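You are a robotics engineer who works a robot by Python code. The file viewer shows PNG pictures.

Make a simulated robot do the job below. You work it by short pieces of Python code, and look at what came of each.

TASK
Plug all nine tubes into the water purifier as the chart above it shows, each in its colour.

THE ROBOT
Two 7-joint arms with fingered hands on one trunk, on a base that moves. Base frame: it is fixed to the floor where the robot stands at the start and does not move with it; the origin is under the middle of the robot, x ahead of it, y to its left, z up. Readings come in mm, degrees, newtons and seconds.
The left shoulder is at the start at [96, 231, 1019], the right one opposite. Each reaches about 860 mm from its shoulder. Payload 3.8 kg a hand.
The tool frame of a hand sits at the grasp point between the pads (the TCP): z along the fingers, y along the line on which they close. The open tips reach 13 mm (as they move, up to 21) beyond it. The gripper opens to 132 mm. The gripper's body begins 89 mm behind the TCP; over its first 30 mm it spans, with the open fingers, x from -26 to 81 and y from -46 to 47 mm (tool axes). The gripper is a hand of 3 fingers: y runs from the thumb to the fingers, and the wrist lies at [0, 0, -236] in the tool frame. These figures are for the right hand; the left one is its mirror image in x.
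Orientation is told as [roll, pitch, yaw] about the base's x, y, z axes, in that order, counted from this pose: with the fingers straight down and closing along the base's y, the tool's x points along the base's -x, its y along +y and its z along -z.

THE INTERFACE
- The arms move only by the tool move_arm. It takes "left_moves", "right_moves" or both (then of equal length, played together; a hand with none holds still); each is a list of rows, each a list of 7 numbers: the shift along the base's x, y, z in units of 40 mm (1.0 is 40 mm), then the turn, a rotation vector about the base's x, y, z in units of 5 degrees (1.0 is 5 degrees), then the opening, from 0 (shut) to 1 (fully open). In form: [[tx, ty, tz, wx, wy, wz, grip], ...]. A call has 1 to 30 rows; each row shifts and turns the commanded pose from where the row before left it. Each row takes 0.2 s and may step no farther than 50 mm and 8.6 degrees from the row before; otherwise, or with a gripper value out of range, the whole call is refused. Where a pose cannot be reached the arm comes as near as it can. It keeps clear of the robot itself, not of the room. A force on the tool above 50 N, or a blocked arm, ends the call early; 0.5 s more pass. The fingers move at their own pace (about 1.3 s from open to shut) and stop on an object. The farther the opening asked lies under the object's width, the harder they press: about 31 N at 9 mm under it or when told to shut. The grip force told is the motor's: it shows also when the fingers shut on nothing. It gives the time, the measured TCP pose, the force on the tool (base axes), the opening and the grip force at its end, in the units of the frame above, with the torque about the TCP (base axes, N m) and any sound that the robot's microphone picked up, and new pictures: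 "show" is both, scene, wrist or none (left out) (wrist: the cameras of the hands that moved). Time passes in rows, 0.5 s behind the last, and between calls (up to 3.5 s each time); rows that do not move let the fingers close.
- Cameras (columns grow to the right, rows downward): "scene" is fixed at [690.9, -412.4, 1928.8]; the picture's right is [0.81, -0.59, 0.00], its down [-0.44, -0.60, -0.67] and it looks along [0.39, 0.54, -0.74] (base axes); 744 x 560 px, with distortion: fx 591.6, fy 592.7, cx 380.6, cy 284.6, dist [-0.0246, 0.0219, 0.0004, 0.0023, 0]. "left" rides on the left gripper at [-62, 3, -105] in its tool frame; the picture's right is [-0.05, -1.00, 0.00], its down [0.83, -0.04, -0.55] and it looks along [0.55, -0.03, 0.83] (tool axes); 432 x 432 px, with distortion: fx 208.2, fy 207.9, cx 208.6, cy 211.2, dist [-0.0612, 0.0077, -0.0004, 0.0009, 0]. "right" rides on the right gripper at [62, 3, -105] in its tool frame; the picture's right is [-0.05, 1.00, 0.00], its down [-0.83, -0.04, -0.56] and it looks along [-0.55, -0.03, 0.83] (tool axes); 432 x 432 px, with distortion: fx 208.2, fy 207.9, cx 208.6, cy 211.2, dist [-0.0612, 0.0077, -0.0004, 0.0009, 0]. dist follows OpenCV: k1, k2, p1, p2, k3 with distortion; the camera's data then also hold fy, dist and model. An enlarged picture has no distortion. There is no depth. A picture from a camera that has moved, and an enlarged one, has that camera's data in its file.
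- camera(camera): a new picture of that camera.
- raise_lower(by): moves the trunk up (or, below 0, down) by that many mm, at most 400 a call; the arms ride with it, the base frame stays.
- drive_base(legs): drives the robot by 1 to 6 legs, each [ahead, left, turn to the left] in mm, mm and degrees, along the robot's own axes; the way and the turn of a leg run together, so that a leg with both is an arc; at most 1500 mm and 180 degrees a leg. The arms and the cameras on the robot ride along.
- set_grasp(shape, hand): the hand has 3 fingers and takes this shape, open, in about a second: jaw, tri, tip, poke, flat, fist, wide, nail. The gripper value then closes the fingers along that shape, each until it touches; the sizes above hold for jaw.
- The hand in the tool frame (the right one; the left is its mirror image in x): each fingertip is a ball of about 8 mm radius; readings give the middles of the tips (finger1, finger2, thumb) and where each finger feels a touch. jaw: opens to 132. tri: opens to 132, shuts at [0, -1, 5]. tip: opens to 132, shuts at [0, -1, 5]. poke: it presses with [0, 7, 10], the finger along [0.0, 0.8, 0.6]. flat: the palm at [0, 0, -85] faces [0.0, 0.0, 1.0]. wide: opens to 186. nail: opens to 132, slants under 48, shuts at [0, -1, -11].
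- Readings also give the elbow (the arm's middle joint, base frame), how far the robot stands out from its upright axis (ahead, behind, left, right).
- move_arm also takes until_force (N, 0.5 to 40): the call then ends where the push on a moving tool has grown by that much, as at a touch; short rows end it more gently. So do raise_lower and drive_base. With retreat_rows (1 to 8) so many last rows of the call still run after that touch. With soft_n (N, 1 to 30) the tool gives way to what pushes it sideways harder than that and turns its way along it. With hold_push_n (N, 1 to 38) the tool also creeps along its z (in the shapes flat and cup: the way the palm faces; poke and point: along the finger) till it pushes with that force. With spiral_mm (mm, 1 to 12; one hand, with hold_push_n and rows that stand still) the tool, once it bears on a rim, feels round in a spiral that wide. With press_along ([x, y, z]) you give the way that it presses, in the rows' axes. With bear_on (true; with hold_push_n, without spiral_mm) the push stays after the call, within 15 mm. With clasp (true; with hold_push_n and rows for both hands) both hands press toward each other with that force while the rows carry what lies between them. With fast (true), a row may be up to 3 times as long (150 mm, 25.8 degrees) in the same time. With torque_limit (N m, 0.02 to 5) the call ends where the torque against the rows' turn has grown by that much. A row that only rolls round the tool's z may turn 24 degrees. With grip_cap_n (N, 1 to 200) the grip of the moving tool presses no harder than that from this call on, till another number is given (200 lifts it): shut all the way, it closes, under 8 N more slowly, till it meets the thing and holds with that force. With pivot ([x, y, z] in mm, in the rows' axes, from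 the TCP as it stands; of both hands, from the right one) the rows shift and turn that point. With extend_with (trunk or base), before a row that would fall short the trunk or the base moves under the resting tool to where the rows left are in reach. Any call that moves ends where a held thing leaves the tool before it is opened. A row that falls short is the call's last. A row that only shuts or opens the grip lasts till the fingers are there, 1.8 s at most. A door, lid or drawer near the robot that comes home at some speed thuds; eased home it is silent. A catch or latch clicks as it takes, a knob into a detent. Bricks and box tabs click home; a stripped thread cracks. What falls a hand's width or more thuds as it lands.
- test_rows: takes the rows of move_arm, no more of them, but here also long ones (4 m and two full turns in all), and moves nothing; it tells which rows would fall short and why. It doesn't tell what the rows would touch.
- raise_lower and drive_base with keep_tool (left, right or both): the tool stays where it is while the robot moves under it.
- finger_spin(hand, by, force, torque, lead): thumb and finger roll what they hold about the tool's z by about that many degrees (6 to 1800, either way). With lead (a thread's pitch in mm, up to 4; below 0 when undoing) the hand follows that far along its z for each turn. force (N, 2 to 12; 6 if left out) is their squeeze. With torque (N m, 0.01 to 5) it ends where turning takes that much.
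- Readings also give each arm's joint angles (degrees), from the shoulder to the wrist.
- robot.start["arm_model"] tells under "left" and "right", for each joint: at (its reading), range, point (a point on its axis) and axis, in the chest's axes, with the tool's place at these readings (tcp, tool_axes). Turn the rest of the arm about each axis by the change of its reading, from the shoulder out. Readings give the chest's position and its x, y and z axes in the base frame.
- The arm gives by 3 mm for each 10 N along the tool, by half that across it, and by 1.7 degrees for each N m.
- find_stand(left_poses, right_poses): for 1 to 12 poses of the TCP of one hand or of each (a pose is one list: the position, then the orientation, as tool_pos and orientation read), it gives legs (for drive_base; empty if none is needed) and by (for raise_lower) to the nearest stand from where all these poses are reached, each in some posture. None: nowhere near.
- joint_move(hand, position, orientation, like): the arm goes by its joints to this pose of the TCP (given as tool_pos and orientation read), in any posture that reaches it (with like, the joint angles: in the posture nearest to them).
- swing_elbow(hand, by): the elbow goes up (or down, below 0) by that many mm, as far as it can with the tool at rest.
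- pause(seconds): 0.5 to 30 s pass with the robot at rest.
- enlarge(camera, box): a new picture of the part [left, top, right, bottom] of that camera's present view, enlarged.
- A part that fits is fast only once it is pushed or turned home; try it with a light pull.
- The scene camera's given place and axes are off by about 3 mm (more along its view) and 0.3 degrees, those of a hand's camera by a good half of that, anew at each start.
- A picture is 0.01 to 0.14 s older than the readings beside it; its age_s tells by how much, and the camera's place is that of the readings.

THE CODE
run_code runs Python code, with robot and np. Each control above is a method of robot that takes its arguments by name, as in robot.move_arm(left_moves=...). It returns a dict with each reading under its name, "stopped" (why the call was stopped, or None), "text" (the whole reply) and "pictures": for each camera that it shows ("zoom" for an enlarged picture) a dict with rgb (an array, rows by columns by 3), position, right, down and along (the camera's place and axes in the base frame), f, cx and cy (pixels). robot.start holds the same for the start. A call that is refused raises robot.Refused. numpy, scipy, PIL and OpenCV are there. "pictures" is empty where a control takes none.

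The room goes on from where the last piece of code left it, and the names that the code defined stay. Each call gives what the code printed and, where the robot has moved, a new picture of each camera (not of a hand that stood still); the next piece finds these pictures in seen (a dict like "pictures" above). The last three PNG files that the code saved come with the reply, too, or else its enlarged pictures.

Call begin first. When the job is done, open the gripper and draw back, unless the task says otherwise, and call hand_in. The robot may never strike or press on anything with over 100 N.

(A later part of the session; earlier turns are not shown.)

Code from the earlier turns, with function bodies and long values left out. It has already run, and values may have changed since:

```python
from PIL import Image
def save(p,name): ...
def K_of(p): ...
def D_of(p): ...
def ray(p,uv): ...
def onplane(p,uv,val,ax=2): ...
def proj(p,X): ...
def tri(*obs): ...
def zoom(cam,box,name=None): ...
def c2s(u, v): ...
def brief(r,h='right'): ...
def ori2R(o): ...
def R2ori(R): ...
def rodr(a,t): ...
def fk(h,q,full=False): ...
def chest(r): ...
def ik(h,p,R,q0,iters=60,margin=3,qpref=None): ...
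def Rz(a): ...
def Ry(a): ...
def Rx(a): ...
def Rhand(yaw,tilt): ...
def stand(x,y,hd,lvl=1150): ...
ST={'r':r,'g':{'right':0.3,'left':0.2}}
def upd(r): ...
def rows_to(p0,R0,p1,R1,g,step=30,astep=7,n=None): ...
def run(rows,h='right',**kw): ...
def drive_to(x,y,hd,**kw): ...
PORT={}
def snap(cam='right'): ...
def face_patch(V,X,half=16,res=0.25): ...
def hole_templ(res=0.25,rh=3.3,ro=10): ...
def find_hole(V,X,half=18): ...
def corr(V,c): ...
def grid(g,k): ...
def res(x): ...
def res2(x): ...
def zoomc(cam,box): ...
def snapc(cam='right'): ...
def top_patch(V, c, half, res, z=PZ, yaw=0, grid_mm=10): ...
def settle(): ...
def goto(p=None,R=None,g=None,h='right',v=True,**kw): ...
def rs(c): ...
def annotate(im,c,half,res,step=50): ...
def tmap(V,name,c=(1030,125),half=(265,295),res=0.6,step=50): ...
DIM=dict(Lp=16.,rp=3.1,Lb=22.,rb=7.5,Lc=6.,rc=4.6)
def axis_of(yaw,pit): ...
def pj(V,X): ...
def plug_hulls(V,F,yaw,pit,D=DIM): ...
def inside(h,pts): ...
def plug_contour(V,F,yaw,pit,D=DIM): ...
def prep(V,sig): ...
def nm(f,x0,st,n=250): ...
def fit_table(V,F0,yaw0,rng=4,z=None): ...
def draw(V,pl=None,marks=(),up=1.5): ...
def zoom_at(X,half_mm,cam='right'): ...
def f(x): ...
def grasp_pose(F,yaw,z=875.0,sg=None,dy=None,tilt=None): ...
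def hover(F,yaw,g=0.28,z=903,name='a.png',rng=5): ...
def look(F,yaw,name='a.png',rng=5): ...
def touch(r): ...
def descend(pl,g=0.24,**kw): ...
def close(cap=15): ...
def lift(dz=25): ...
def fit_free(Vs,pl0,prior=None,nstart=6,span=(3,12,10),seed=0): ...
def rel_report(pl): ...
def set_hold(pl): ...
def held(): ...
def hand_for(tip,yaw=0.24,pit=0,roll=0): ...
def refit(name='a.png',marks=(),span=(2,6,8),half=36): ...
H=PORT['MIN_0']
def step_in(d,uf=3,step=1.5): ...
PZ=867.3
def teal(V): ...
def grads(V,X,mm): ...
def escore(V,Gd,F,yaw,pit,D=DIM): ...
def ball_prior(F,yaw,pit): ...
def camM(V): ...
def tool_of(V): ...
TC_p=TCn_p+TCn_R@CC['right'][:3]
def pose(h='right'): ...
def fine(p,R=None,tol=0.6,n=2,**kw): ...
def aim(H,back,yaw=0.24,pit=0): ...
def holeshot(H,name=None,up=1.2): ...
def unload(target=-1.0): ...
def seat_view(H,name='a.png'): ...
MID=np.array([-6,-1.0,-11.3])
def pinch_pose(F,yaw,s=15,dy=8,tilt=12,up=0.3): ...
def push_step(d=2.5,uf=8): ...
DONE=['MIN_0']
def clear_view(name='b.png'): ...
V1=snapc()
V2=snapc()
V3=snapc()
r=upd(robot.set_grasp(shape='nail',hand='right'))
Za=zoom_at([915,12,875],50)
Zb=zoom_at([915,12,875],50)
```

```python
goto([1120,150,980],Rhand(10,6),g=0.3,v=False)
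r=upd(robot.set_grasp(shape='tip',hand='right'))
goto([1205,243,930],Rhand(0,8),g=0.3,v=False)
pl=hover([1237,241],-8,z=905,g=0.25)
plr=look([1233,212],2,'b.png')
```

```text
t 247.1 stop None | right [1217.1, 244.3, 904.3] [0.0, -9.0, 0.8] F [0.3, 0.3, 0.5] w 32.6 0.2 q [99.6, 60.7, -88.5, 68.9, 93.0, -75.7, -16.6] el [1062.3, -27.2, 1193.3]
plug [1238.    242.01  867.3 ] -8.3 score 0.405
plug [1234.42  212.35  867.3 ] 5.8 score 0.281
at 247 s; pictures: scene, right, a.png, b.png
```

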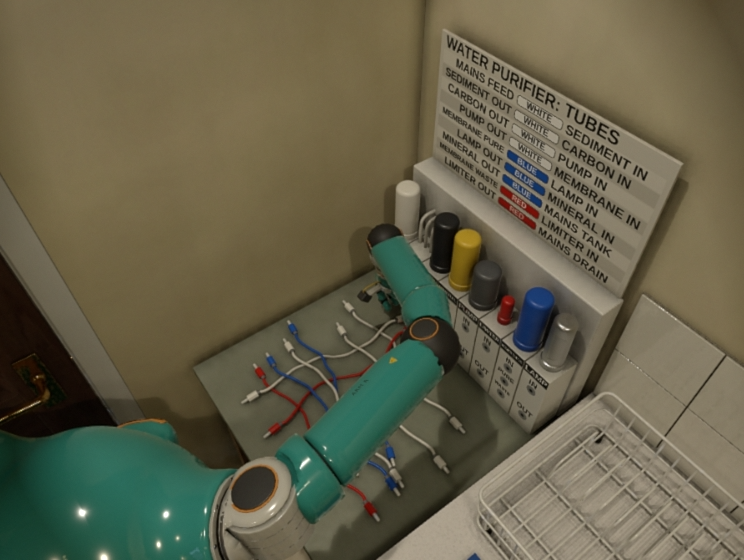

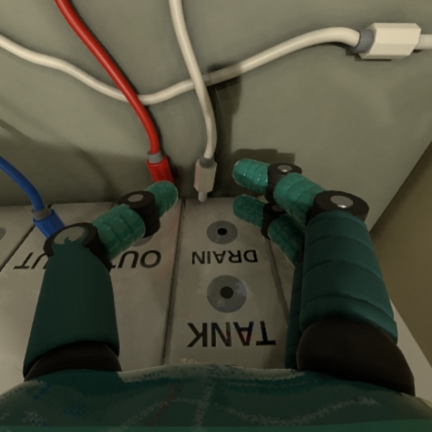

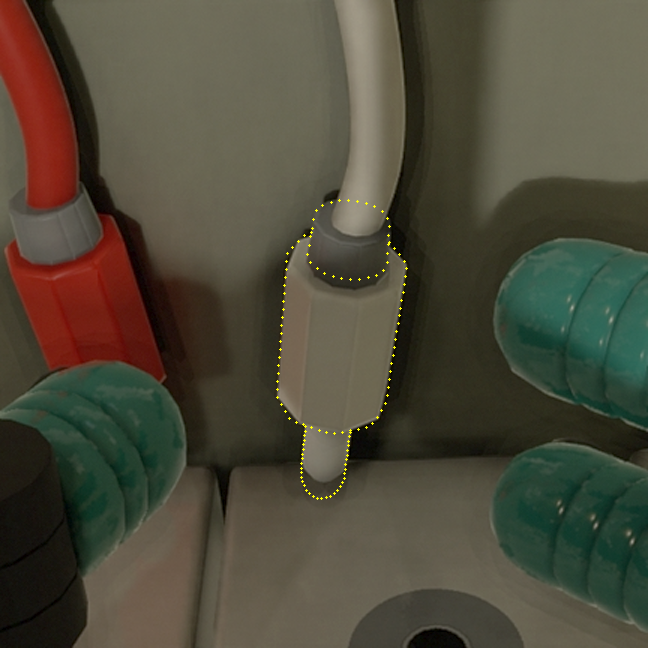

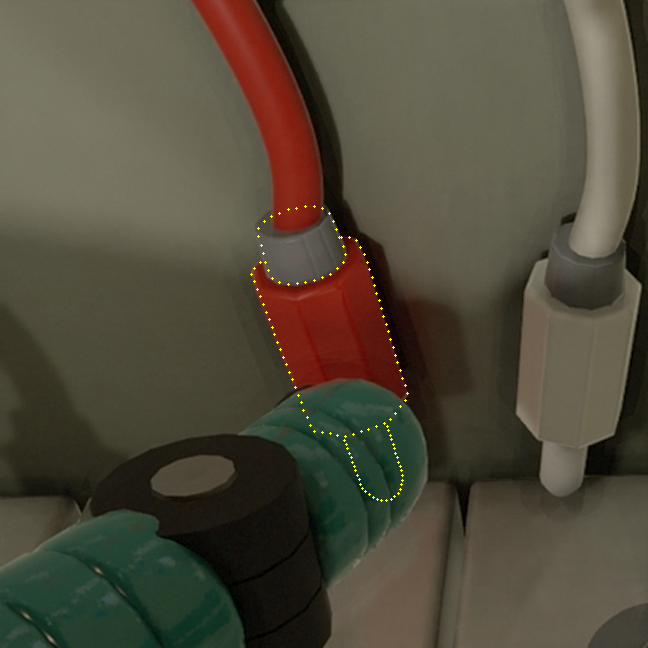

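```python
def tip_pick(pl,z=877,g=0.155,dy=5,tilt=5,sg=18,side=0,cap=5):
    p,R=grasp_pose(pl[0],pl[1],z=z,dy=dy,tilt=tilt,sg=sg);p=p+Rz(pl[1])@[0,side,0]
    goto(p+[0,0,15],R,g=g,v=False);fine(p+[0,0,15],R,tol=0.8,n=1)
    goto(p,R,step=2,until_force=3)
    r=run([[0,0,0,0,0,0,0]]*5,grip_cap_n=cap);r=settle();brief(r);print(r['right_fingertips'],touch(r))
tip_pick(pl,side=1.5)
im1=draw(zoom_at(pl[0]-[10,0,0],45),up=1.2)
p,R=pose();goto(p+[-3,0,5],step=3,v=False)
goto(p+[-12,68,5],Rz(5)@R,step=8);goto(pose()[0]+[0,0,-5],step=2,until_force=2)
im2=draw(zoom_at(pl[0]+[-22,68,0],45),up=1.2)
Image.fromarray(np.hstack([im1,im2])).save('a.png')
```

```text
t 252.0 stop None | right [1219.7, 243.6, 876.5] [0.2, -5.0, -3.4] F [0.5, 0.7, 0.3] w 19.9 0.0 q [96.3, 57.5, -87.2, 61.7, 95.8, -75.6, -17.5] el [1059.3, -11.6, 1171.1]
t 254.1 stop None | right [1219.6, 243.5, 876.5] [0.1, -5.1, -3.4] F [-0.3, -0.8, 1.6] w 9.0 5.0 q [96.3, 57.5, -87.2, 61.8, 95.8, -75.6, -17.5] el [1059.3, -11.6, 1171.1]
[[12.2, 9.7, 5.8], [-11.5, 11.6, 4.6], [0.2, -16.1, 4.1]] ['right_touch: [[11.3, 3.4, 5.7], [-11.4, 5.2, 5.5], [-0.4, -9.1, 5.4]]']
t 258.1 stop None | right [1207.7, 313.0, 883.2] [0.1, -4.7, 1.2] F [-0.2, -0.1, -0.6] w 9.0 4.9 q [98.5, 44.2, -85.2, 45.0, 95.7, -78.9, -25.3] el [1037.8, 55.1, 1160.4]
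t 259.6 stop None | right [1208.6, 314.5, 878.2] [0.1, -4.8, 1.6] F [-0.2, 1.0, -0.1] w 9.0 4.6 q [98.0, 43.7, -85.1, 44.3, 95.6, -78.4, -26.1] el [1039.9, 55.9, 1156.0]
at 260 s; pictures: scene, right, a.png
```

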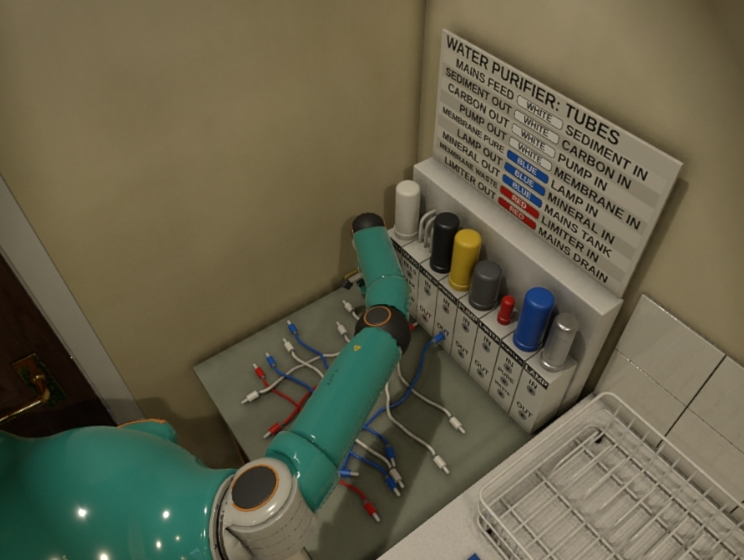

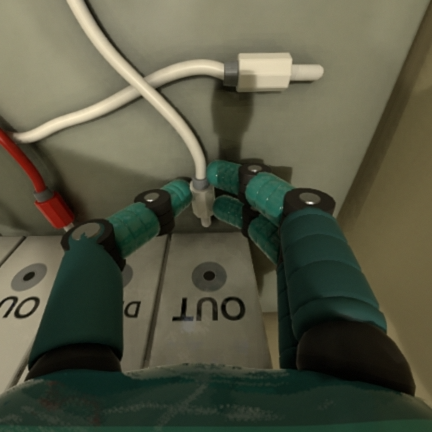

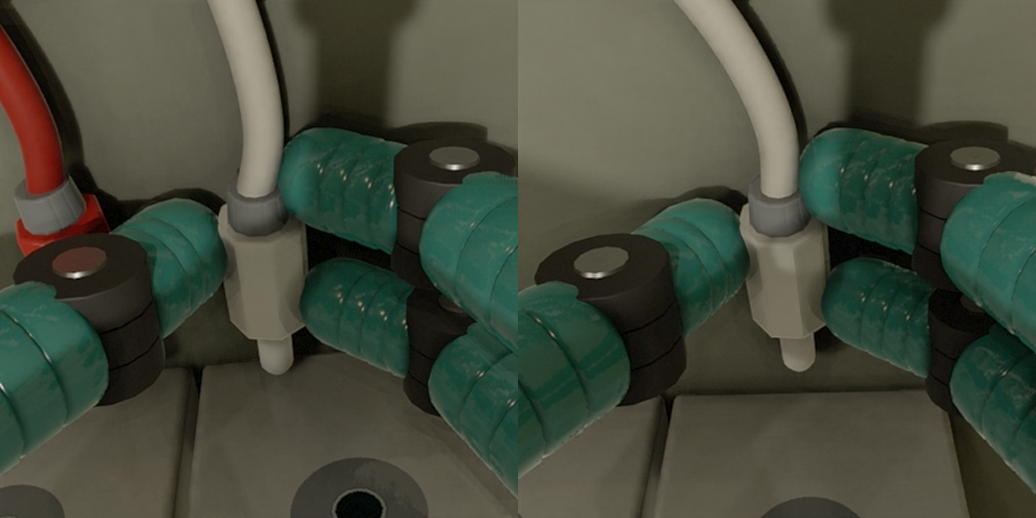

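```python
goto(g=0.2,v=False);goto([1190,290,915],v=False);goto([1170,250,940],v=False)
r=upd(robot.set_grasp(shape='nail',hand='right'));goto(g=0.28,v=False)
def nhover(F,yaw,z=28,g=0.28,name='a.png',rng=5,dy=10,tilt=7):
    p,R=pinch_pose([F[0],F[1],PZ],yaw,s=14.5,dy=dy,tilt=tilt,up=z);goto(p,R,g=g);return look(F,yaw,name,rng)
def npick(pl,s=14.5,dy=10,tilt=7,g=0.19,side=0,push=3):
    p,R=pinch_pose(pl[0],pl[1],s=s,dy=dy,tilt=tilt,up=2.0);p=p+Rz(pl[1])@[0,side,0]
    goto(p+[0,0,13],R,g=g,v=False)
    # look again from close by: the camera's pose and the plug come from one picture
    pl=look(pl[0],pl[1],None,rng=2);pc,Rc=tool_of(ST['Z'])
    p,R=pinch_pose(pl[0],pl[1],s=s,dy=dy,tilt=tilt,up=2.0);p=p+Rz(pl[1])@[0,side,0]
    run(rows_to(pc,Rc,[p[0],p[1],pc[2]],R,g));settle()
    r=run([[0,0,-2/40,0,0,0,g]]*10,until_force=2.5);r=settle();print('down z %.1f (want %.1f)'%(pose()[0][2],p[2]),r['right_mean force'],touch(r))
    if pose()[0][2]>p[2]+3.5:print('TOO HIGH');return None
    r=run([[0,0,0,0,0,0,0]]*6,grip_cap_n=5,hold_push_n=push);r=run([[0,0,0,0,0,0,0]]*3,grip_cap_n=22);r=settle();print('w',r['right_gripper_width'],r['right_gripper_force'],r['right_fingertips'],touch(r))
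    set_hold(pl);f,a=ST['hold'];ST['hold']=(f+[0,MID[1]-(f+a*-s)[1],0],a)
    return pl
pl=nhover([1225,312],-2,name=None)
pl=npick(pl)
if pl is not None:
    goto(pose()[0]+[-8,0,20],step=6,v=False);pl=refit(span=(2.5,8,8))
```

```text
t 269.5 stop None | right [1205.2, 315.1, 881.6] [0.4, -6.9, 7.9] F [0.4, -0.3, 0.4] w 37.9 0.2 q [99.0, 46.2, -87.3, 50.2, 95.2, -75.8, -28.5] el [1040.9, 48.2, 1166.5]
plug [1228.49  319.32  867.3 ] 14.3 score 0.327
plug [1227.55  319.98  867.3 ] 11.0 score 0.315
down z 859.3 (want 857.4) [0.33, -0.88, 1.68] ['right_touch: [[16.3, 14.1, -2.9], -, -]']
w 7.5 22.2 [[12.0, 8.6, -12.2], [-11.9, 10.8, -11.6], [0.8, -14.6, -12.6]] ['right_touch: [[10.8, 4.5, -14.3], [-11.5, 6.2, -10.5], [-0.4, -7.9, -14.1]]']
held [1218.49  320.78  884.65] yaw 14.6 pitch -15.7 score 0.272 tip [1234.32  324.91  880.05] moved [-0.21  0.77 -2.3 ]
   rear s 32.2 left 7.7 up -5.4  r 9.4
   front s 10.4 left 12.7 up 3.1  r 13.0
   thumb s 19.5 left -14.1 up 0.0  r 14.1
at 281 s; pictures: scene, right, a.png
```

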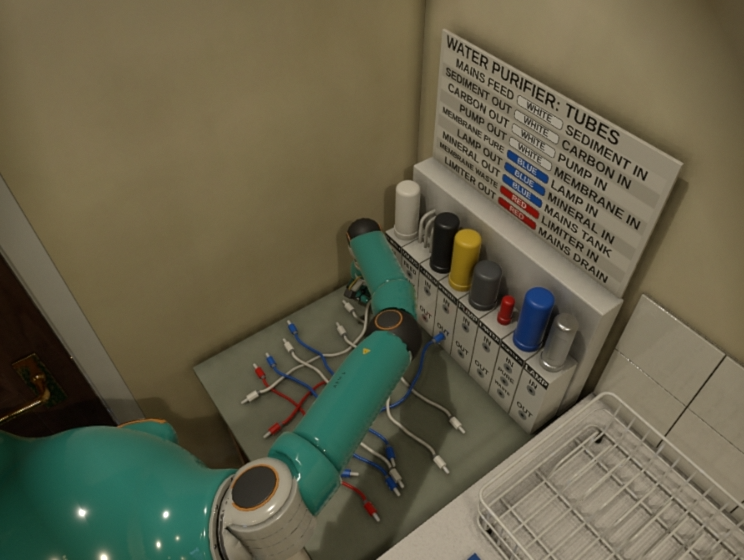

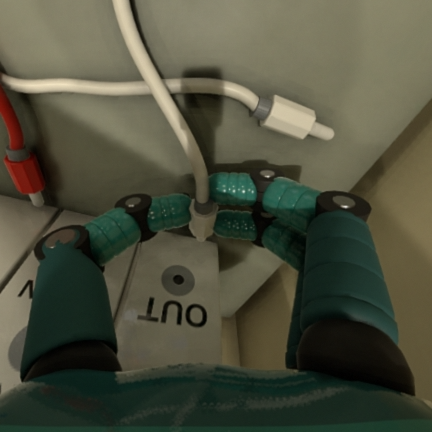

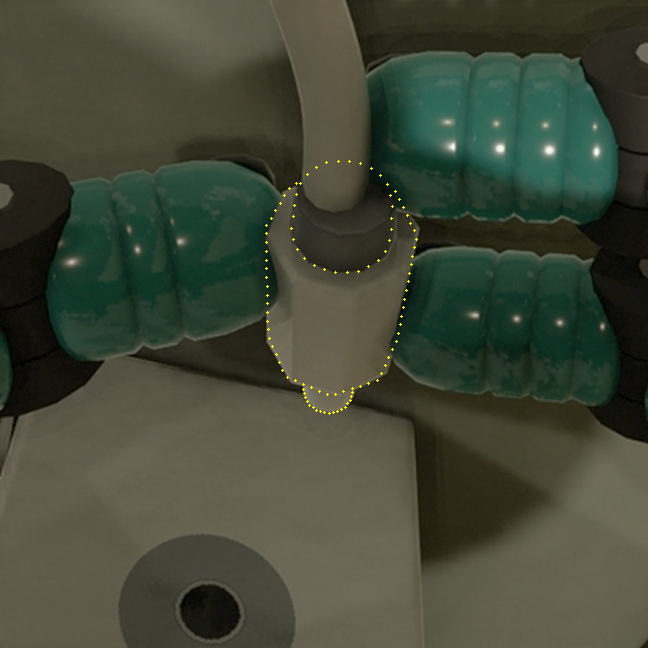

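```python
UP0=2.3;BIAS=1.8
def held_true():
    F,y,p=held();V=pose();c=V[0]+V[1]@TC_p;t=F+DIM['Lp']*axis_of(y,p);u=(c-t)/np.linalg.norm(c-t);return t+BIAS*u
def aim(H,back,off=(0,0,0)):
    p,R,x=hand_for(H-[back,0,0]);c=p+R@TC_p;u=(c-H)/np.linalg.norm(c-H);p=p-BIAS*u+off
    goto(p,R,step=12,astep=4,v=False)
    # close the loop on the hole as seen in the picture
    for i in range(2):
        Z=zoom_at(H-[8,0,0],34);hp,s=find_hole(Z,H);pc,Rc=tool_of(Z)
        Hs=onplane(Z,hp,H[0],0) if s>0.7 else H
        e=p+(Hs-H)-pc
        if np.linalg.norm(e[1:])<0.6:break
        run(rows_to(pc,Rc,pc+e,R,0));settle()
    print('hand',pose()[0],'yaw,tilt',x,'hole seen off',Hs-H,round(s,2),'rest',e)
def depth(H): return held_true()[0]-H[0]
def adv(d,uf=2.5,step=1.5):
    n=max(1,int(np.ceil(np.linalg.norm(d)/step)));r=run([list(np.array(d,float)/n/40)+[0,0,0,0]]*n,until_force=uf);s=r['stopped'];tx=r['text']
    r=settle();ex=[l for l in (tx+'\n'+r['text']).split('\n') if l.startswith('heard')]
    print(' stop' if s else ' free',np.round(d,1),'depth %.1f'%depth(H),'F',r['right_mean force'],'Tz',r['right_ft_torque'][2],'w',r['right_gripper_width'],ex)
    if any('snap' in l for l in ex):ST['snap']=True
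    return s,np.array(r['right_mean force'])
def feed(H):
    ST['snap']=False;ims=[holeshot(H)]
    s,F=adv([8-0,0,0],uf=2);ims.append(holeshot(H))
    for i in range(4):
        if depth(H)>6.5:break
        lat=np.r_[0,F[1:]];n=np.linalg.norm(lat)
        if n>0.8:adv(lat/n*min(1.2,n*0.9),uf=4)
        s,F=adv([3,0,0],uf=3)
        if F[0]<-6:break
    ims.append(holeshot(H));Image.fromarray(np.hstack(ims)).save('a.png')
H=PORT['SED_0']
p,R,x=hand_for(H-[22,0,0]);goto(p,R,step=10,astep=3);pl=refit('b.png')
aim(H,5);feed(H)
```

```text
t 283.7 stop None | right [1198.7, 315.2, 888.8] [0.3, -22.9, 6.4] F [0.0, -0.2, -0.8] w 7.1 22.2 q [100.1, 52.2, -90.3, 73.2, 75.7, -71.3, -4.4] el [1053.3, 19.3, 1181.1]
held [1215.24  314.54  901.31] yaw 0.1 pitch -0.4 score 0.257 tip [1232.24  314.58  901.18] moved [ 0.36  0.11 -0.39]
   rear s 32.5 left 7.8 up -5.1  r 9.3
   front s 10.8 left 12.4 up 3.9  r 13.0
   thumb s 19.9 left -14.1 up -0.3  r 14.1
hand [1216.36  316.4   889.23] yaw,tilt [ 6.6  23.53] hole seen off [0. 0. 0.] 0.41 rest [ 0.46  0.49 -1.35]
 free [8 0 0] depth 2.2 F [-0.32, -0.68, -0.55] Tz 0.01 w 6.9 []
 free [ 0.  -0.6 -0.5] depth 2.5 F [-0.2, -0.44, -0.56] Tz 0.0 w 6.9 []
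 free [3 0 0] depth 5.0 F [-0.24, 0.05, -0.15] Tz 0.01 w 6.8 []
 free [3 0 0] depth 8.0 F [-1.22, 0.34, 0.28] Tz 0.0 w 6.8 []
at 294 s; pictures: scene, right, b.png, a.png
```

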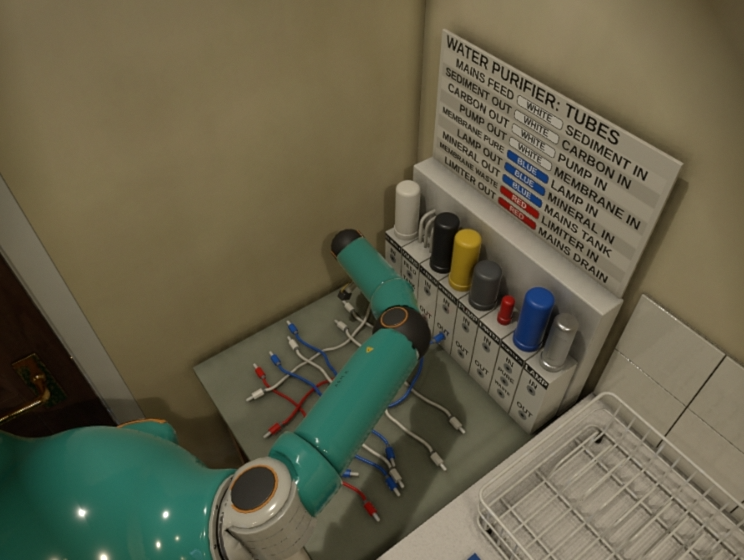

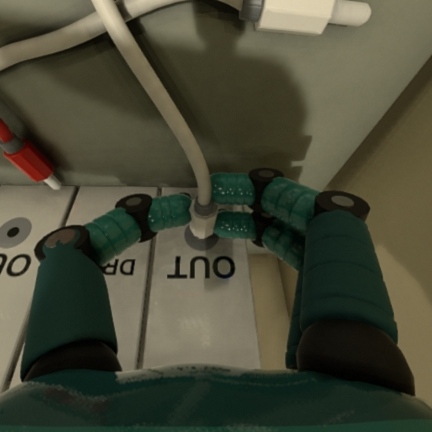

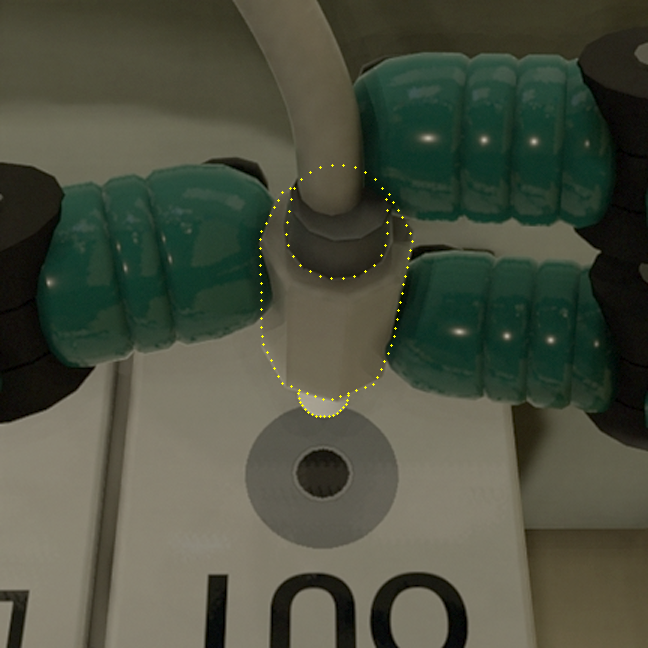

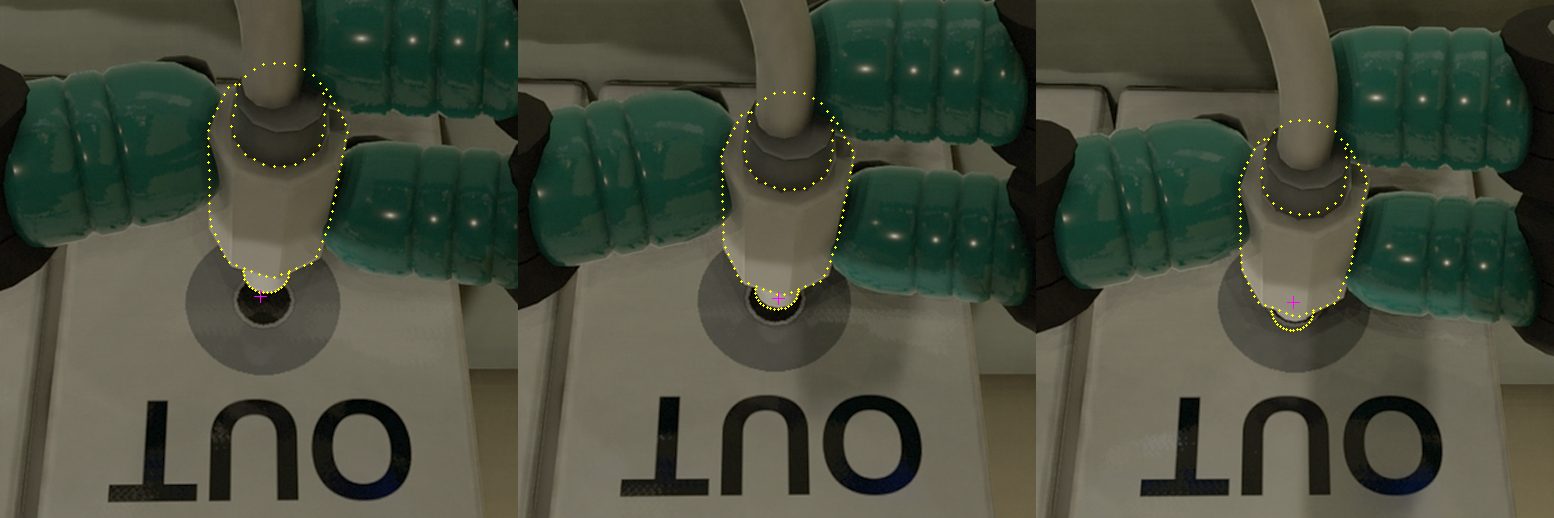

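```python
def home(H,fmax=19):
    for i in range(12):
        s,F=adv([2.5,0,0],uf=8,step=1.25)
        if ST['snap'] or F[0]<-fmax:break
        if ST['r']['right_gripper_width']<2:print('LOST');break
        if np.linalg.norm(F[1:])>2.5+0.15*abs(F[0]):adv(np.r_[0,F[1:]]/np.linalg.norm(F[1:])*0.8,uf=8)
    if ST['snap']:
        adv([2,0,0],uf=8,step=1)
    return ST['snap']
def pull_test(H):
    unload(0);x0=depth(H);s,F=adv([-2.5,0,0],uf=8,step=1.25);print('pull',F[0],'moved %.1f'%(depth(H)-x0));adv([2.3,0,0],uf=8,step=1.25);return F[0]
def release(up=24):
    run([[0,0,0,0,0,0,0.18]]*2);settle();p,R=pose();goto(p+R@[0,0,-up]+[-3,0,0],step=6,v=False)
ok=home(H);im1=holeshot(H)
if ok:pull_test(H);release();im2=draw(zoom_at(H-[12,0,0],34),(H,0.24,0),up=1.2);DONE.append('SED_0')
Image.fromarray(np.hstack([im1,im2]) if ok else im1).save('a.png')
```

```text
free [2.5 0.  0. ] depth 9.7 F [-4.04, 0.3, 0.63] Tz 0.0 w 6.8 []
 free [2.5 0.  0. ] depth 10.3 F [-3.98, -0.49, -0.2] Tz -0.04 w 6.8 []
 free [2.5 0.  0. ] depth 14.9 F [-5.03, -0.7, 0.09] Tz -0.02 w 6.8 []
 free [2.5 0.  0. ] depth 15.4 F [-9.06, -1.44, -0.52] Tz -0.03 w 6.8 []
 free [2.5 0.  0. ] depth 15.9 F [-11.48, -2.23, -0.51] Tz -0.01 w 7.0 []
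 free [2.5 0.  0. ] depth 15.3 F [-13.63, -3.36, -1.1] Tz -0.02 w 7.1 []
 free [2.5 0.  0. ] depth 17.8 F [-17.03, -2.88, -2.18] Tz -0.02 w 7.0 []
 free [2.5 0.  0. ] depth 19.8 F [-17.19, -3.9, -2.22] Tz 0.0 w 7.0 []
 free [2.5 0.  0. ] depth 19.3 F [-21.58, -5.67, -1.5] Tz 0.05 w 7.3 ['heard: snap']
 free [2 0 0] depth 19.3 F [-23.38, -5.58, -1.71] Tz 0.04 w 7.4 []
unloaded [-1.41, -0.17, -2.07]
 free [-2.5  0.   0. ] depth 18.9 F [2.32, 0.3, -0.53] Tz 0.02 w 5.6 []
pull 2.32 moved -0.2
 free [2.3 0.  0. ] depth 18.8 F [-0.63, 0.76, 0.91] Tz 0.03 w 4.7 []
at 316 s; pictures: scene, right, a.png
```

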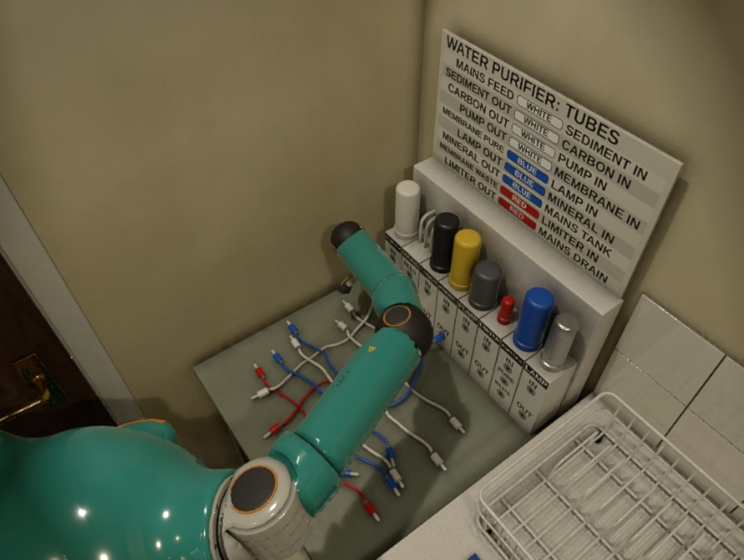

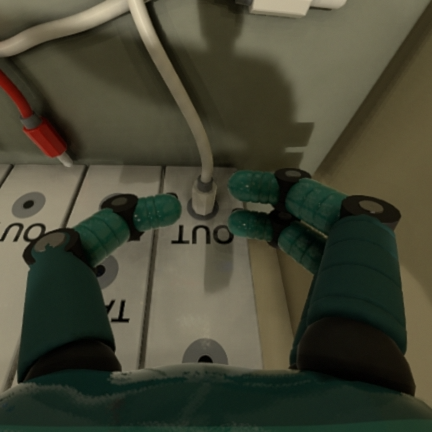

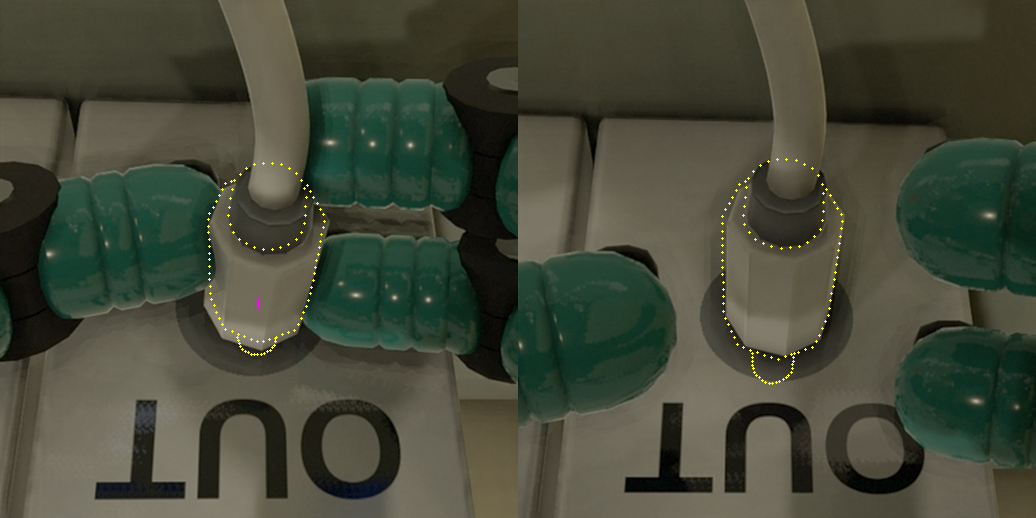

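```python
goto(pose()[0]+[-15,-20,30],Rhand(8,10),v=False)
goto([1205,213,925],Rhand(12,7),g=0.22,v=False)
def locate(c,half=45,name='b.png'):
    V_=zoom_at([c[0],c[1],PZ],half*1.15);im,P=top_patch(V_,c,half,half/250);annotate(im,c,half,half/250,10).save(name)
pl=look([1234,212],6);locate([1215,212])
```

```text
plug [1235.2  213.3  867.3] 5.2 score 0.362
at 318 s; pictures: scene, right, a.png, b.png
```

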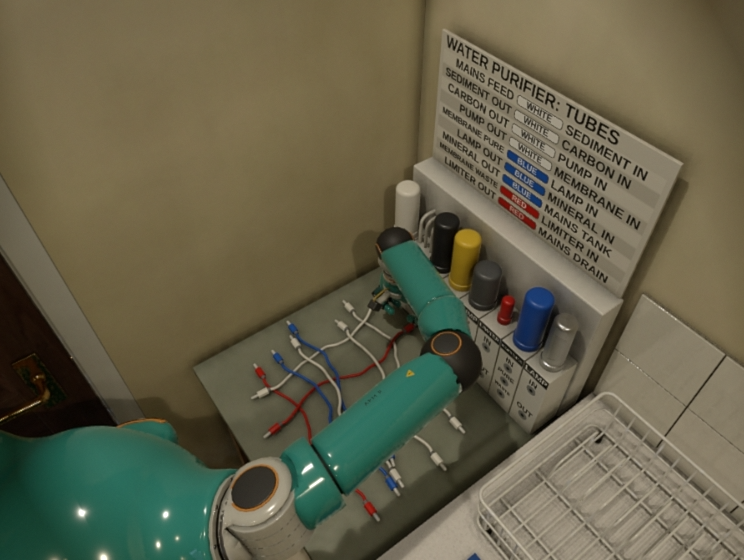

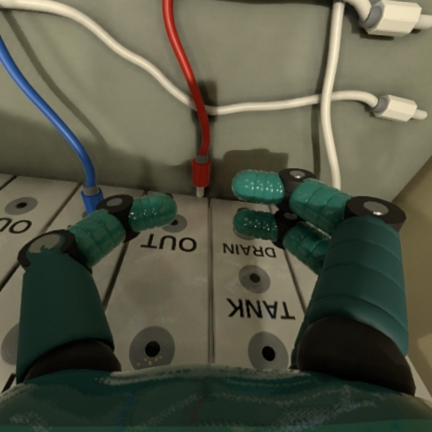

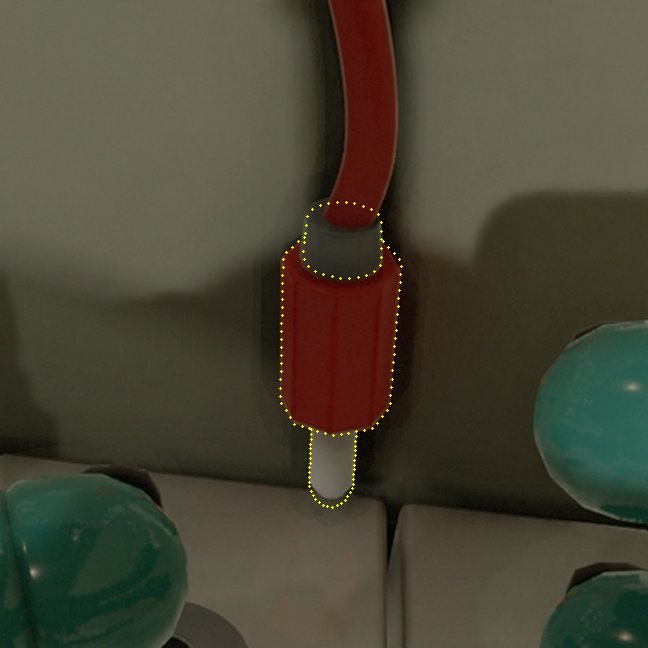

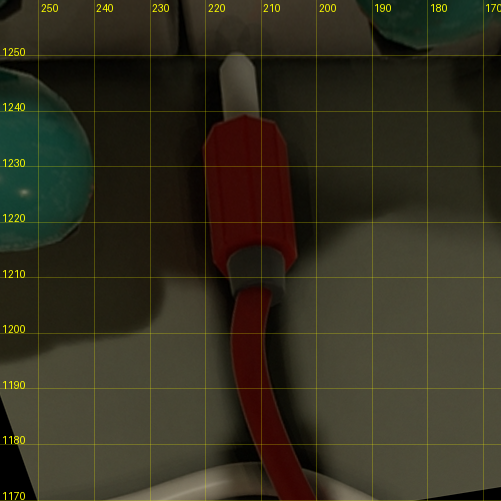

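```python
DIM.update(Lp=16.3,rp=3.1,Lb=21.7,rb=7.42,Lc=5.7,rc=4.85);UP0=1.6;BIAS=0.9
def pick_lift(pl,dz=20,back=6,**kw):
    pl=npick(pl,**kw)
    if pl is None:return None
    goto(pose()[0]+[0,0,dz]-back*axis_of(pl[1],0),step=6,v=False)
    F,y,p=held();set_hold((F,y+3,-6));return refit('b.png',span=(2.5,9,14))
def present(H,back=22):
    p,R,x=hand_for(H-[back,0,0]);goto(p,R,step=12,astep=4);return refit('b.png',span=(1.5,4,5))
pl=pick_lift(pl)
H=PORT['MAINS_0']
if pl is not None:
    present(H);aim(H,5);feed(H)
```

```text
plug [1235.34  212.71  867.3 ] 5.8 score 0.376
down z 860.4 (want 857.4) [-0.34, -0.25, 1.14] ['right_touch: [[15.8, 15.4, -3.2], -, -]']
w 4.2 22.0 [[11.3, 5.5, -11.5], [-11.8, 8.9, -12.2], [-0.2, -14.9, -12.4]] ['right_touch: [[11.1, 2.8, -9.0], [-12.2, 3.4, -8.5], [0.5, -11.4, -12.2]]']
held [1229.73  212.12  887.82] yaw 17.4 pitch -2.2 score 0.292 tip [1245.28  216.99  887.19] moved [0.77 0.3  1.31]
   rear s 31.4 left 9.3 up -2.7  r 9.7
   front s 7.5 left 12.6 up 2.2  r 12.8
   thumb s 20.1 left -11.0 up 1.5  r 11.1
t 331.2 stop None | right [1195.5, 259.0, 888.6] [-0.3, -9.3, -0.7] F [0.1, -0.4, -1.1] w 3.4 15.2 q [96.7, 58.3, -85.3, 71.2, 89.0, -76.7, -10.3] el [1062.4, -19.2, 1181.7]
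held [1214.71  255.22  900.87] yaw 1.0 pitch -0.1 score 0.258 tip [1231.    255.5   900.83] moved [ 0.25  0.02 -0.16]
   rear s 31.0 left 9.1 up -2.8  r 9.5
   front s 7.7 left 12.7 up 2.2  r 12.9
   thumb s 20.4 left -10.8 up 1.9  r 11.0
hand [1213.85  258.54  890.96] yaw,tilt [-1.53  9.35] hole seen off [0. 0. 0.] 0.52 rest [-0.75 -1.68 -1.09]
 free [8 0 0] depth 1.6 F [-0.71, 0.3, 0.36] Tz -0.01 w 3.1 []
 free [3 0 0] depth 4.6 F [-2.34, 0.28, -0.06] Tz -0.01 w 2.7 []
 free [3 0 0] depth 7.9 F [-2.99, 0.22, -0.19] Tz 0.0 w 2.6 []
at 340 s; pictures: scene, right, b.png, a.png
```

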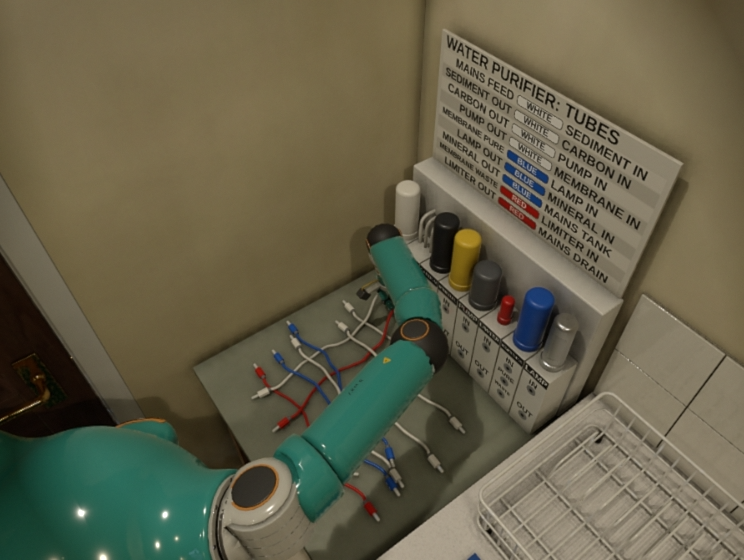

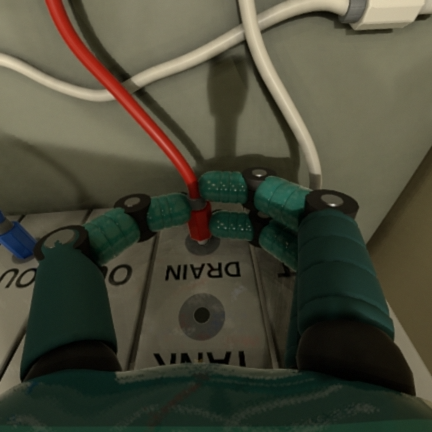

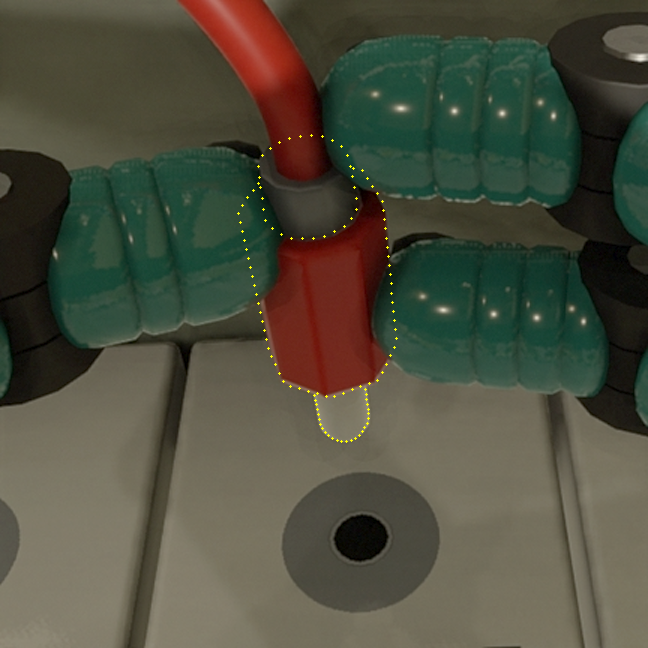

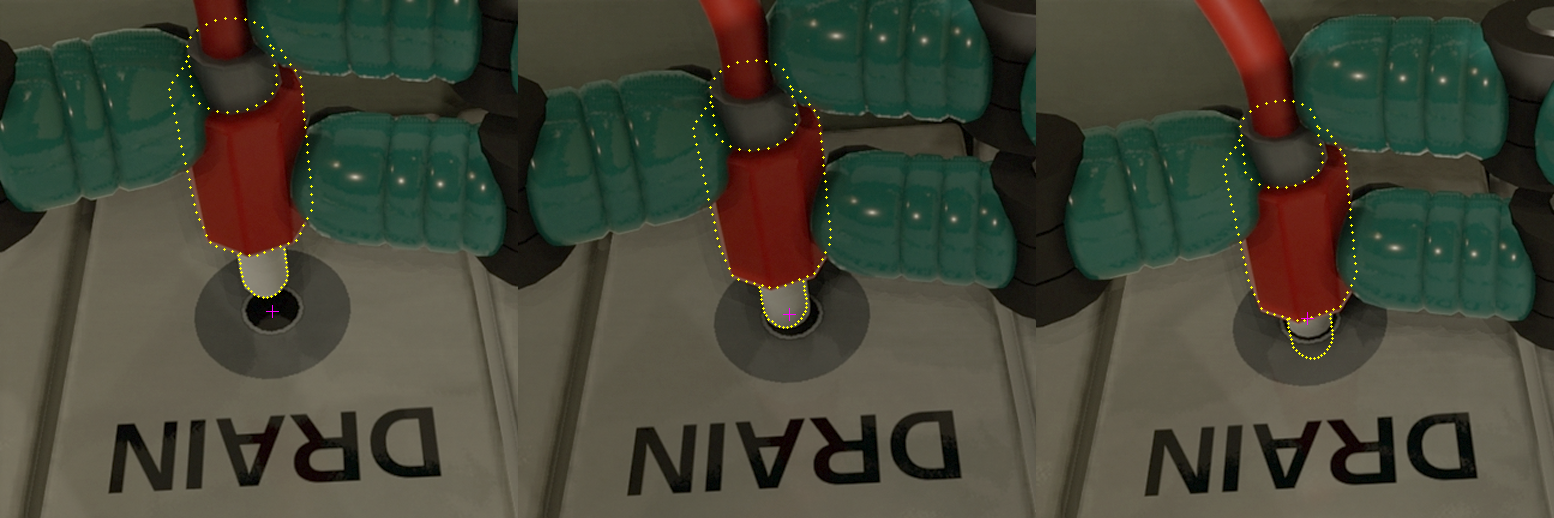

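```python
def home(H,fmax=19,dmax=20):
    for i in range(12):
        s,F=adv([2.5,0,0],uf=8,step=1.25)
        if ST['snap'] or F[0]<-fmax or abs(ST['r']['right_ft_torque'][2])>0.2 or depth(H)>dmax:break
        if np.linalg.norm(F[1:])>2.5+0.15*abs(F[0]):adv(np.r_[0,F[1:]]/np.linalg.norm(F[1:])*0.8,uf=8)
    if ST['snap'] and F[0]>-16:
        adv([2,0,0],uf=8,step=1)
    return ST['snap']
def gap_of(H):
    Z=zoom_at(H-[12,0,0],30);hp,s=find_hole(Z,H,14);Hs=onplane(Z,hp,H[0],0) if s>0.6 else H
    if np.linalg.norm(Hs-H)>2.5:Hs=H
    Gd=grads(Z,H,0.25)
    b=max(((escore(Z,Gd,Hs+[-d,dy,0],0.24,0),d,dy) for d in np.arange(-2,10,0.2) for dy in(-1,-.5,0,.5,1)))
    print('gap %.1f (score %.2f, ring %.2f)'%(b[1],b[0],s));return b[1],draw(Z,(Hs+[-b[1],b[2],0],0.24,0),up=1.2)
def regrip(H,gap):
    p,R=pinch_pose(H-[max(gap,0),0,0],0.24)
    goto(p+R@[0,0,-15],R,g=0.18,v=False);goto(p,R,step=4,v=False);fine(p,R,tol=1,n=1)
    run([[0,0,0,0,0,0,0]]*5,grip_cap_n=6);run([[0,0,0,0,0,0,0]]*3,grip_cap_n=25);r=settle();set_hold((H-[gap,0,0],0.24,0));print('regrip w',r['right_gripper_width'],r['right_mean force'])
def pull_test(H):
    unload(0);x0=depth(H);s,F=adv([-3.5,0,0],uf=8,step=1.2);adv([3,0,0],uf=8,step=1.5);return F[0]
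def finish(k):
    H=PORT[k];ok=home(H);ims=[holeshot(H)]
    if not ok:
        unload();release();g,im=gap_of(H);ims.append(im)
        if g<9:regrip(H,g);ok=home(H,fmax=24,dmax=24)
    if ok:
        pull_test(H);release();g,im=gap_of(H);ims.append(im);DONE.append(k);print('DONE',DONE)
    else:unload()
    Image.fromarray(np.hstack(ims)).save('a.png');return ok
finish('MAINS_0')
```

```text
free [2.5 0.  0. ] depth 10.1 F [-3.95, 0.49, 0.69] Tz 0.02 w 2.5 []
 free [2.5 0.  0. ] depth 9.8 F [-7.06, -0.57, 0.04] Tz -0.03 w 2.5 []
 free [2.5 0.  0. ] depth 11.3 F [-9.92, -0.6, 0.66] Tz -0.08 w 2.5 []
 free [2.5 0.  0. ] depth 15.6 F [-9.33, 0.29, 0.28] Tz -0.02 w 2.5 ['heard: snap']
 free [2 0 0] depth 15.9 F [-9.23, -0.79, -0.48] Tz -0.07 w 2.3 []
unloaded [-0.65, 0.36, 0.79]
 stop [-3.5  0.   0. ] depth 14.3 F [1.53, 1.27, 0.64] Tz 0.0 w 1.8 []
 free [3 0 0] depth 14.6 F [-4.19, 0.21, 1.02] Tz -0.02 w 1.8 []
gap 0.2 (score 0.24, ring 0.66)
DONE ['MIN_0', 'SED_0', 'MAINS_0']
at 358 s; pictures: scene, right, a.png
```

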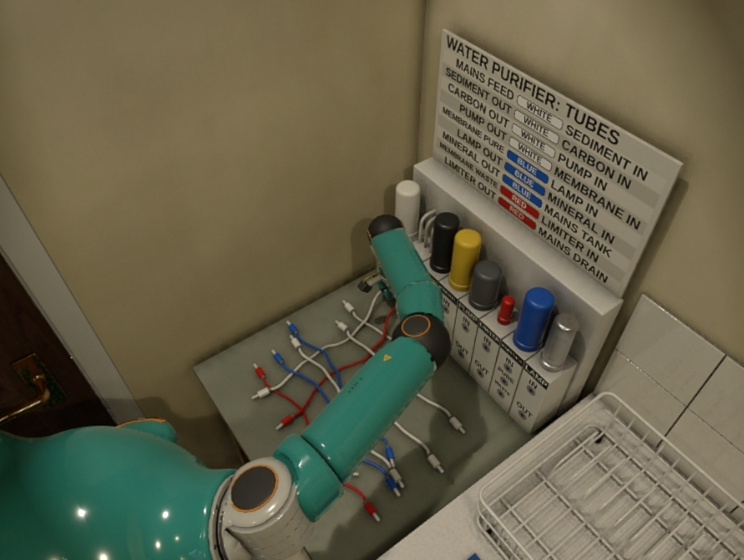

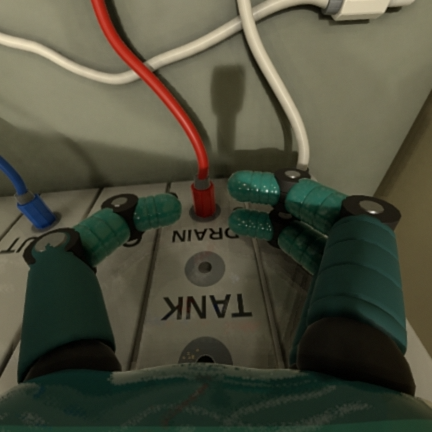

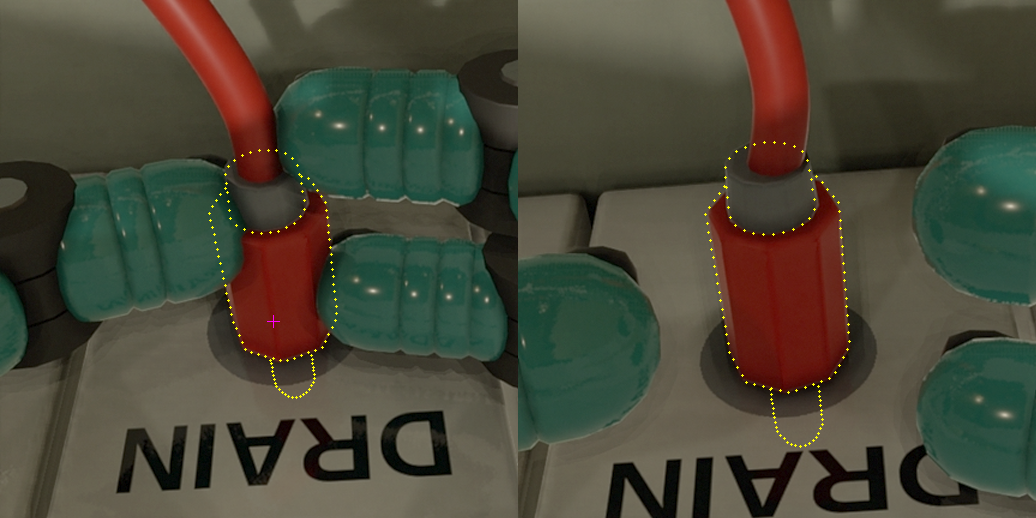

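```python
def pull_test(H):
    unload(0);x0=depth(H);s,F=adv([-3,0,0],uf=5,step=1.0)
    if not s:adv([2.5,0,0],uf=5,step=1.25)
    return F[0]
def park():
    p,R=pose()
    if p[2]<990:goto([min(p[0]-10,1200),p[1],990],v=False)
    goto([1100,-190,1110],Rhand(0,0),g=0.3,step=40,v=False);brief(ST['r'])
    return clear_view()
park();
```

```text
t 362.8 stop None | right [1101.2, -186.9, 1109.2] [0.2, 0.2, 0.0] F [-0.8, 0.1, 0.0] w 37.7 0.1 q [107.8, 134.7, -77.3, 108.2, 111.0, -105.9, -45.6] el [880.4, -365.5, 1254.1]
at 363 s; pictures: scene, right, b.png
```

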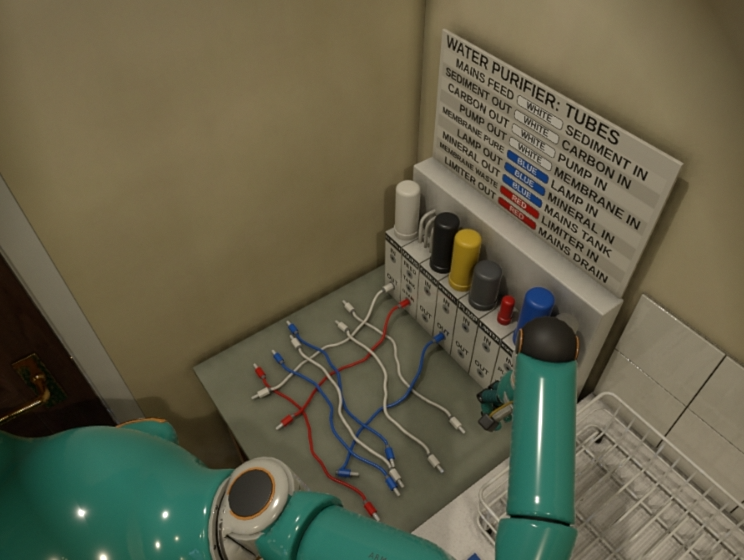

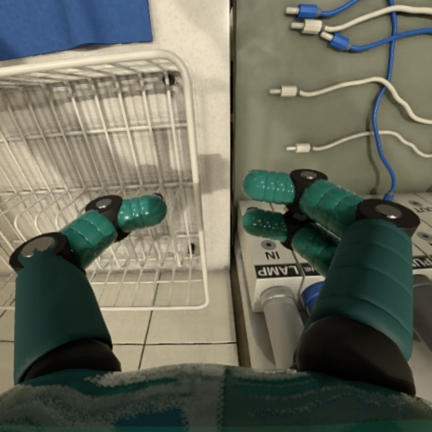

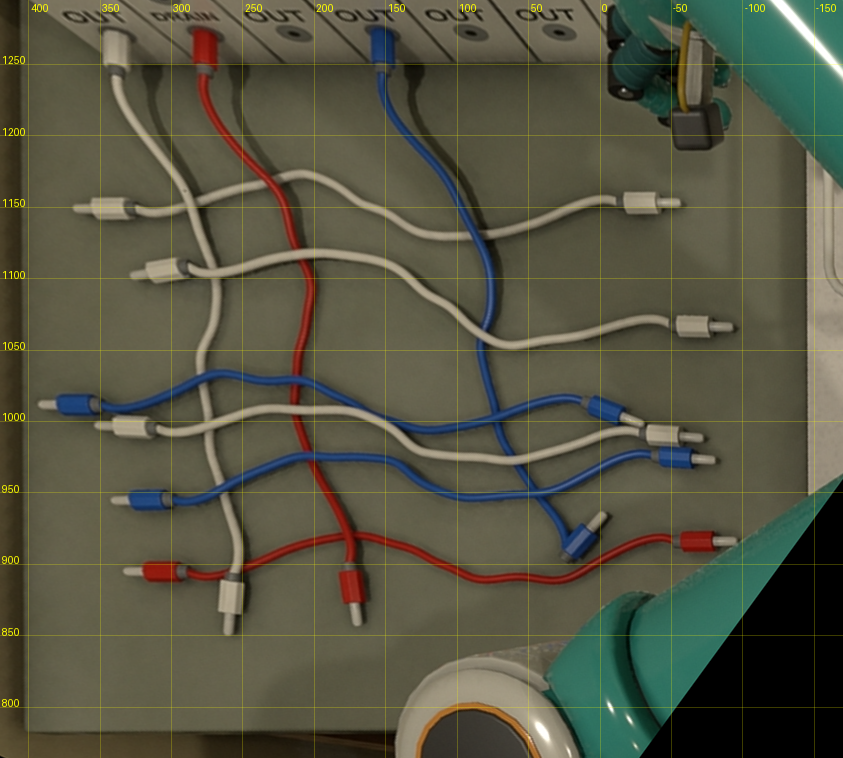

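```python
goto([1075,-70,1000],Rhand(-60,5),g=0.28,step=40,v=False)
pl=nhover([1066,-77],-92)
pl=pick_lift(pl,dz=30)
```

```text
t 367.3 stop None | right [1067.3, -54.8, 882.4] [0.1, -7.4, -82.2] F [-0.3, -0.6, 0.0] w 37.8 0.0 q [84.5, 110.4, -89.3, 128.2, 89.9, -70.5, 73.5] el [987.5, -284.9, 1249.3]
plug [1066.5   -79.38  867.3 ] -91.3 score 0.351
plug [1066.07  -80.51  867.3 ] -91.3 score 0.331
down z 860.4 (want 857.4) [-0.31, -0.3, 2.81] ['right_touch: [[15.7, 14.7, -2.6], -, -]']
w 5.7 21.8 [[12.3, 6.1, -11.0], [-12.1, 11.0, -11.0], [0.1, -15.6, -11.8]] ['right_touch: [[10.8, 2.4, -8.7], [-13.8, 6.7, -8.4], [0.8, -9.5, -10.1]]']
held [1069.6   -71.45  897.94] yaw -75.0 pitch 1.7 score 0.244 tip [1073.82  -87.19  898.41] moved [2.53 3.32 3.27]
   rear s 28.4 left 10.0 up -0.8  r 10.1
   front s 3.9 left 12.0 up 2.3  r 12.2
   thumb s 19.0 left -13.1 up 2.0  r 13.2
at 378 s; pictures: scene, right, a.png, b.png
```

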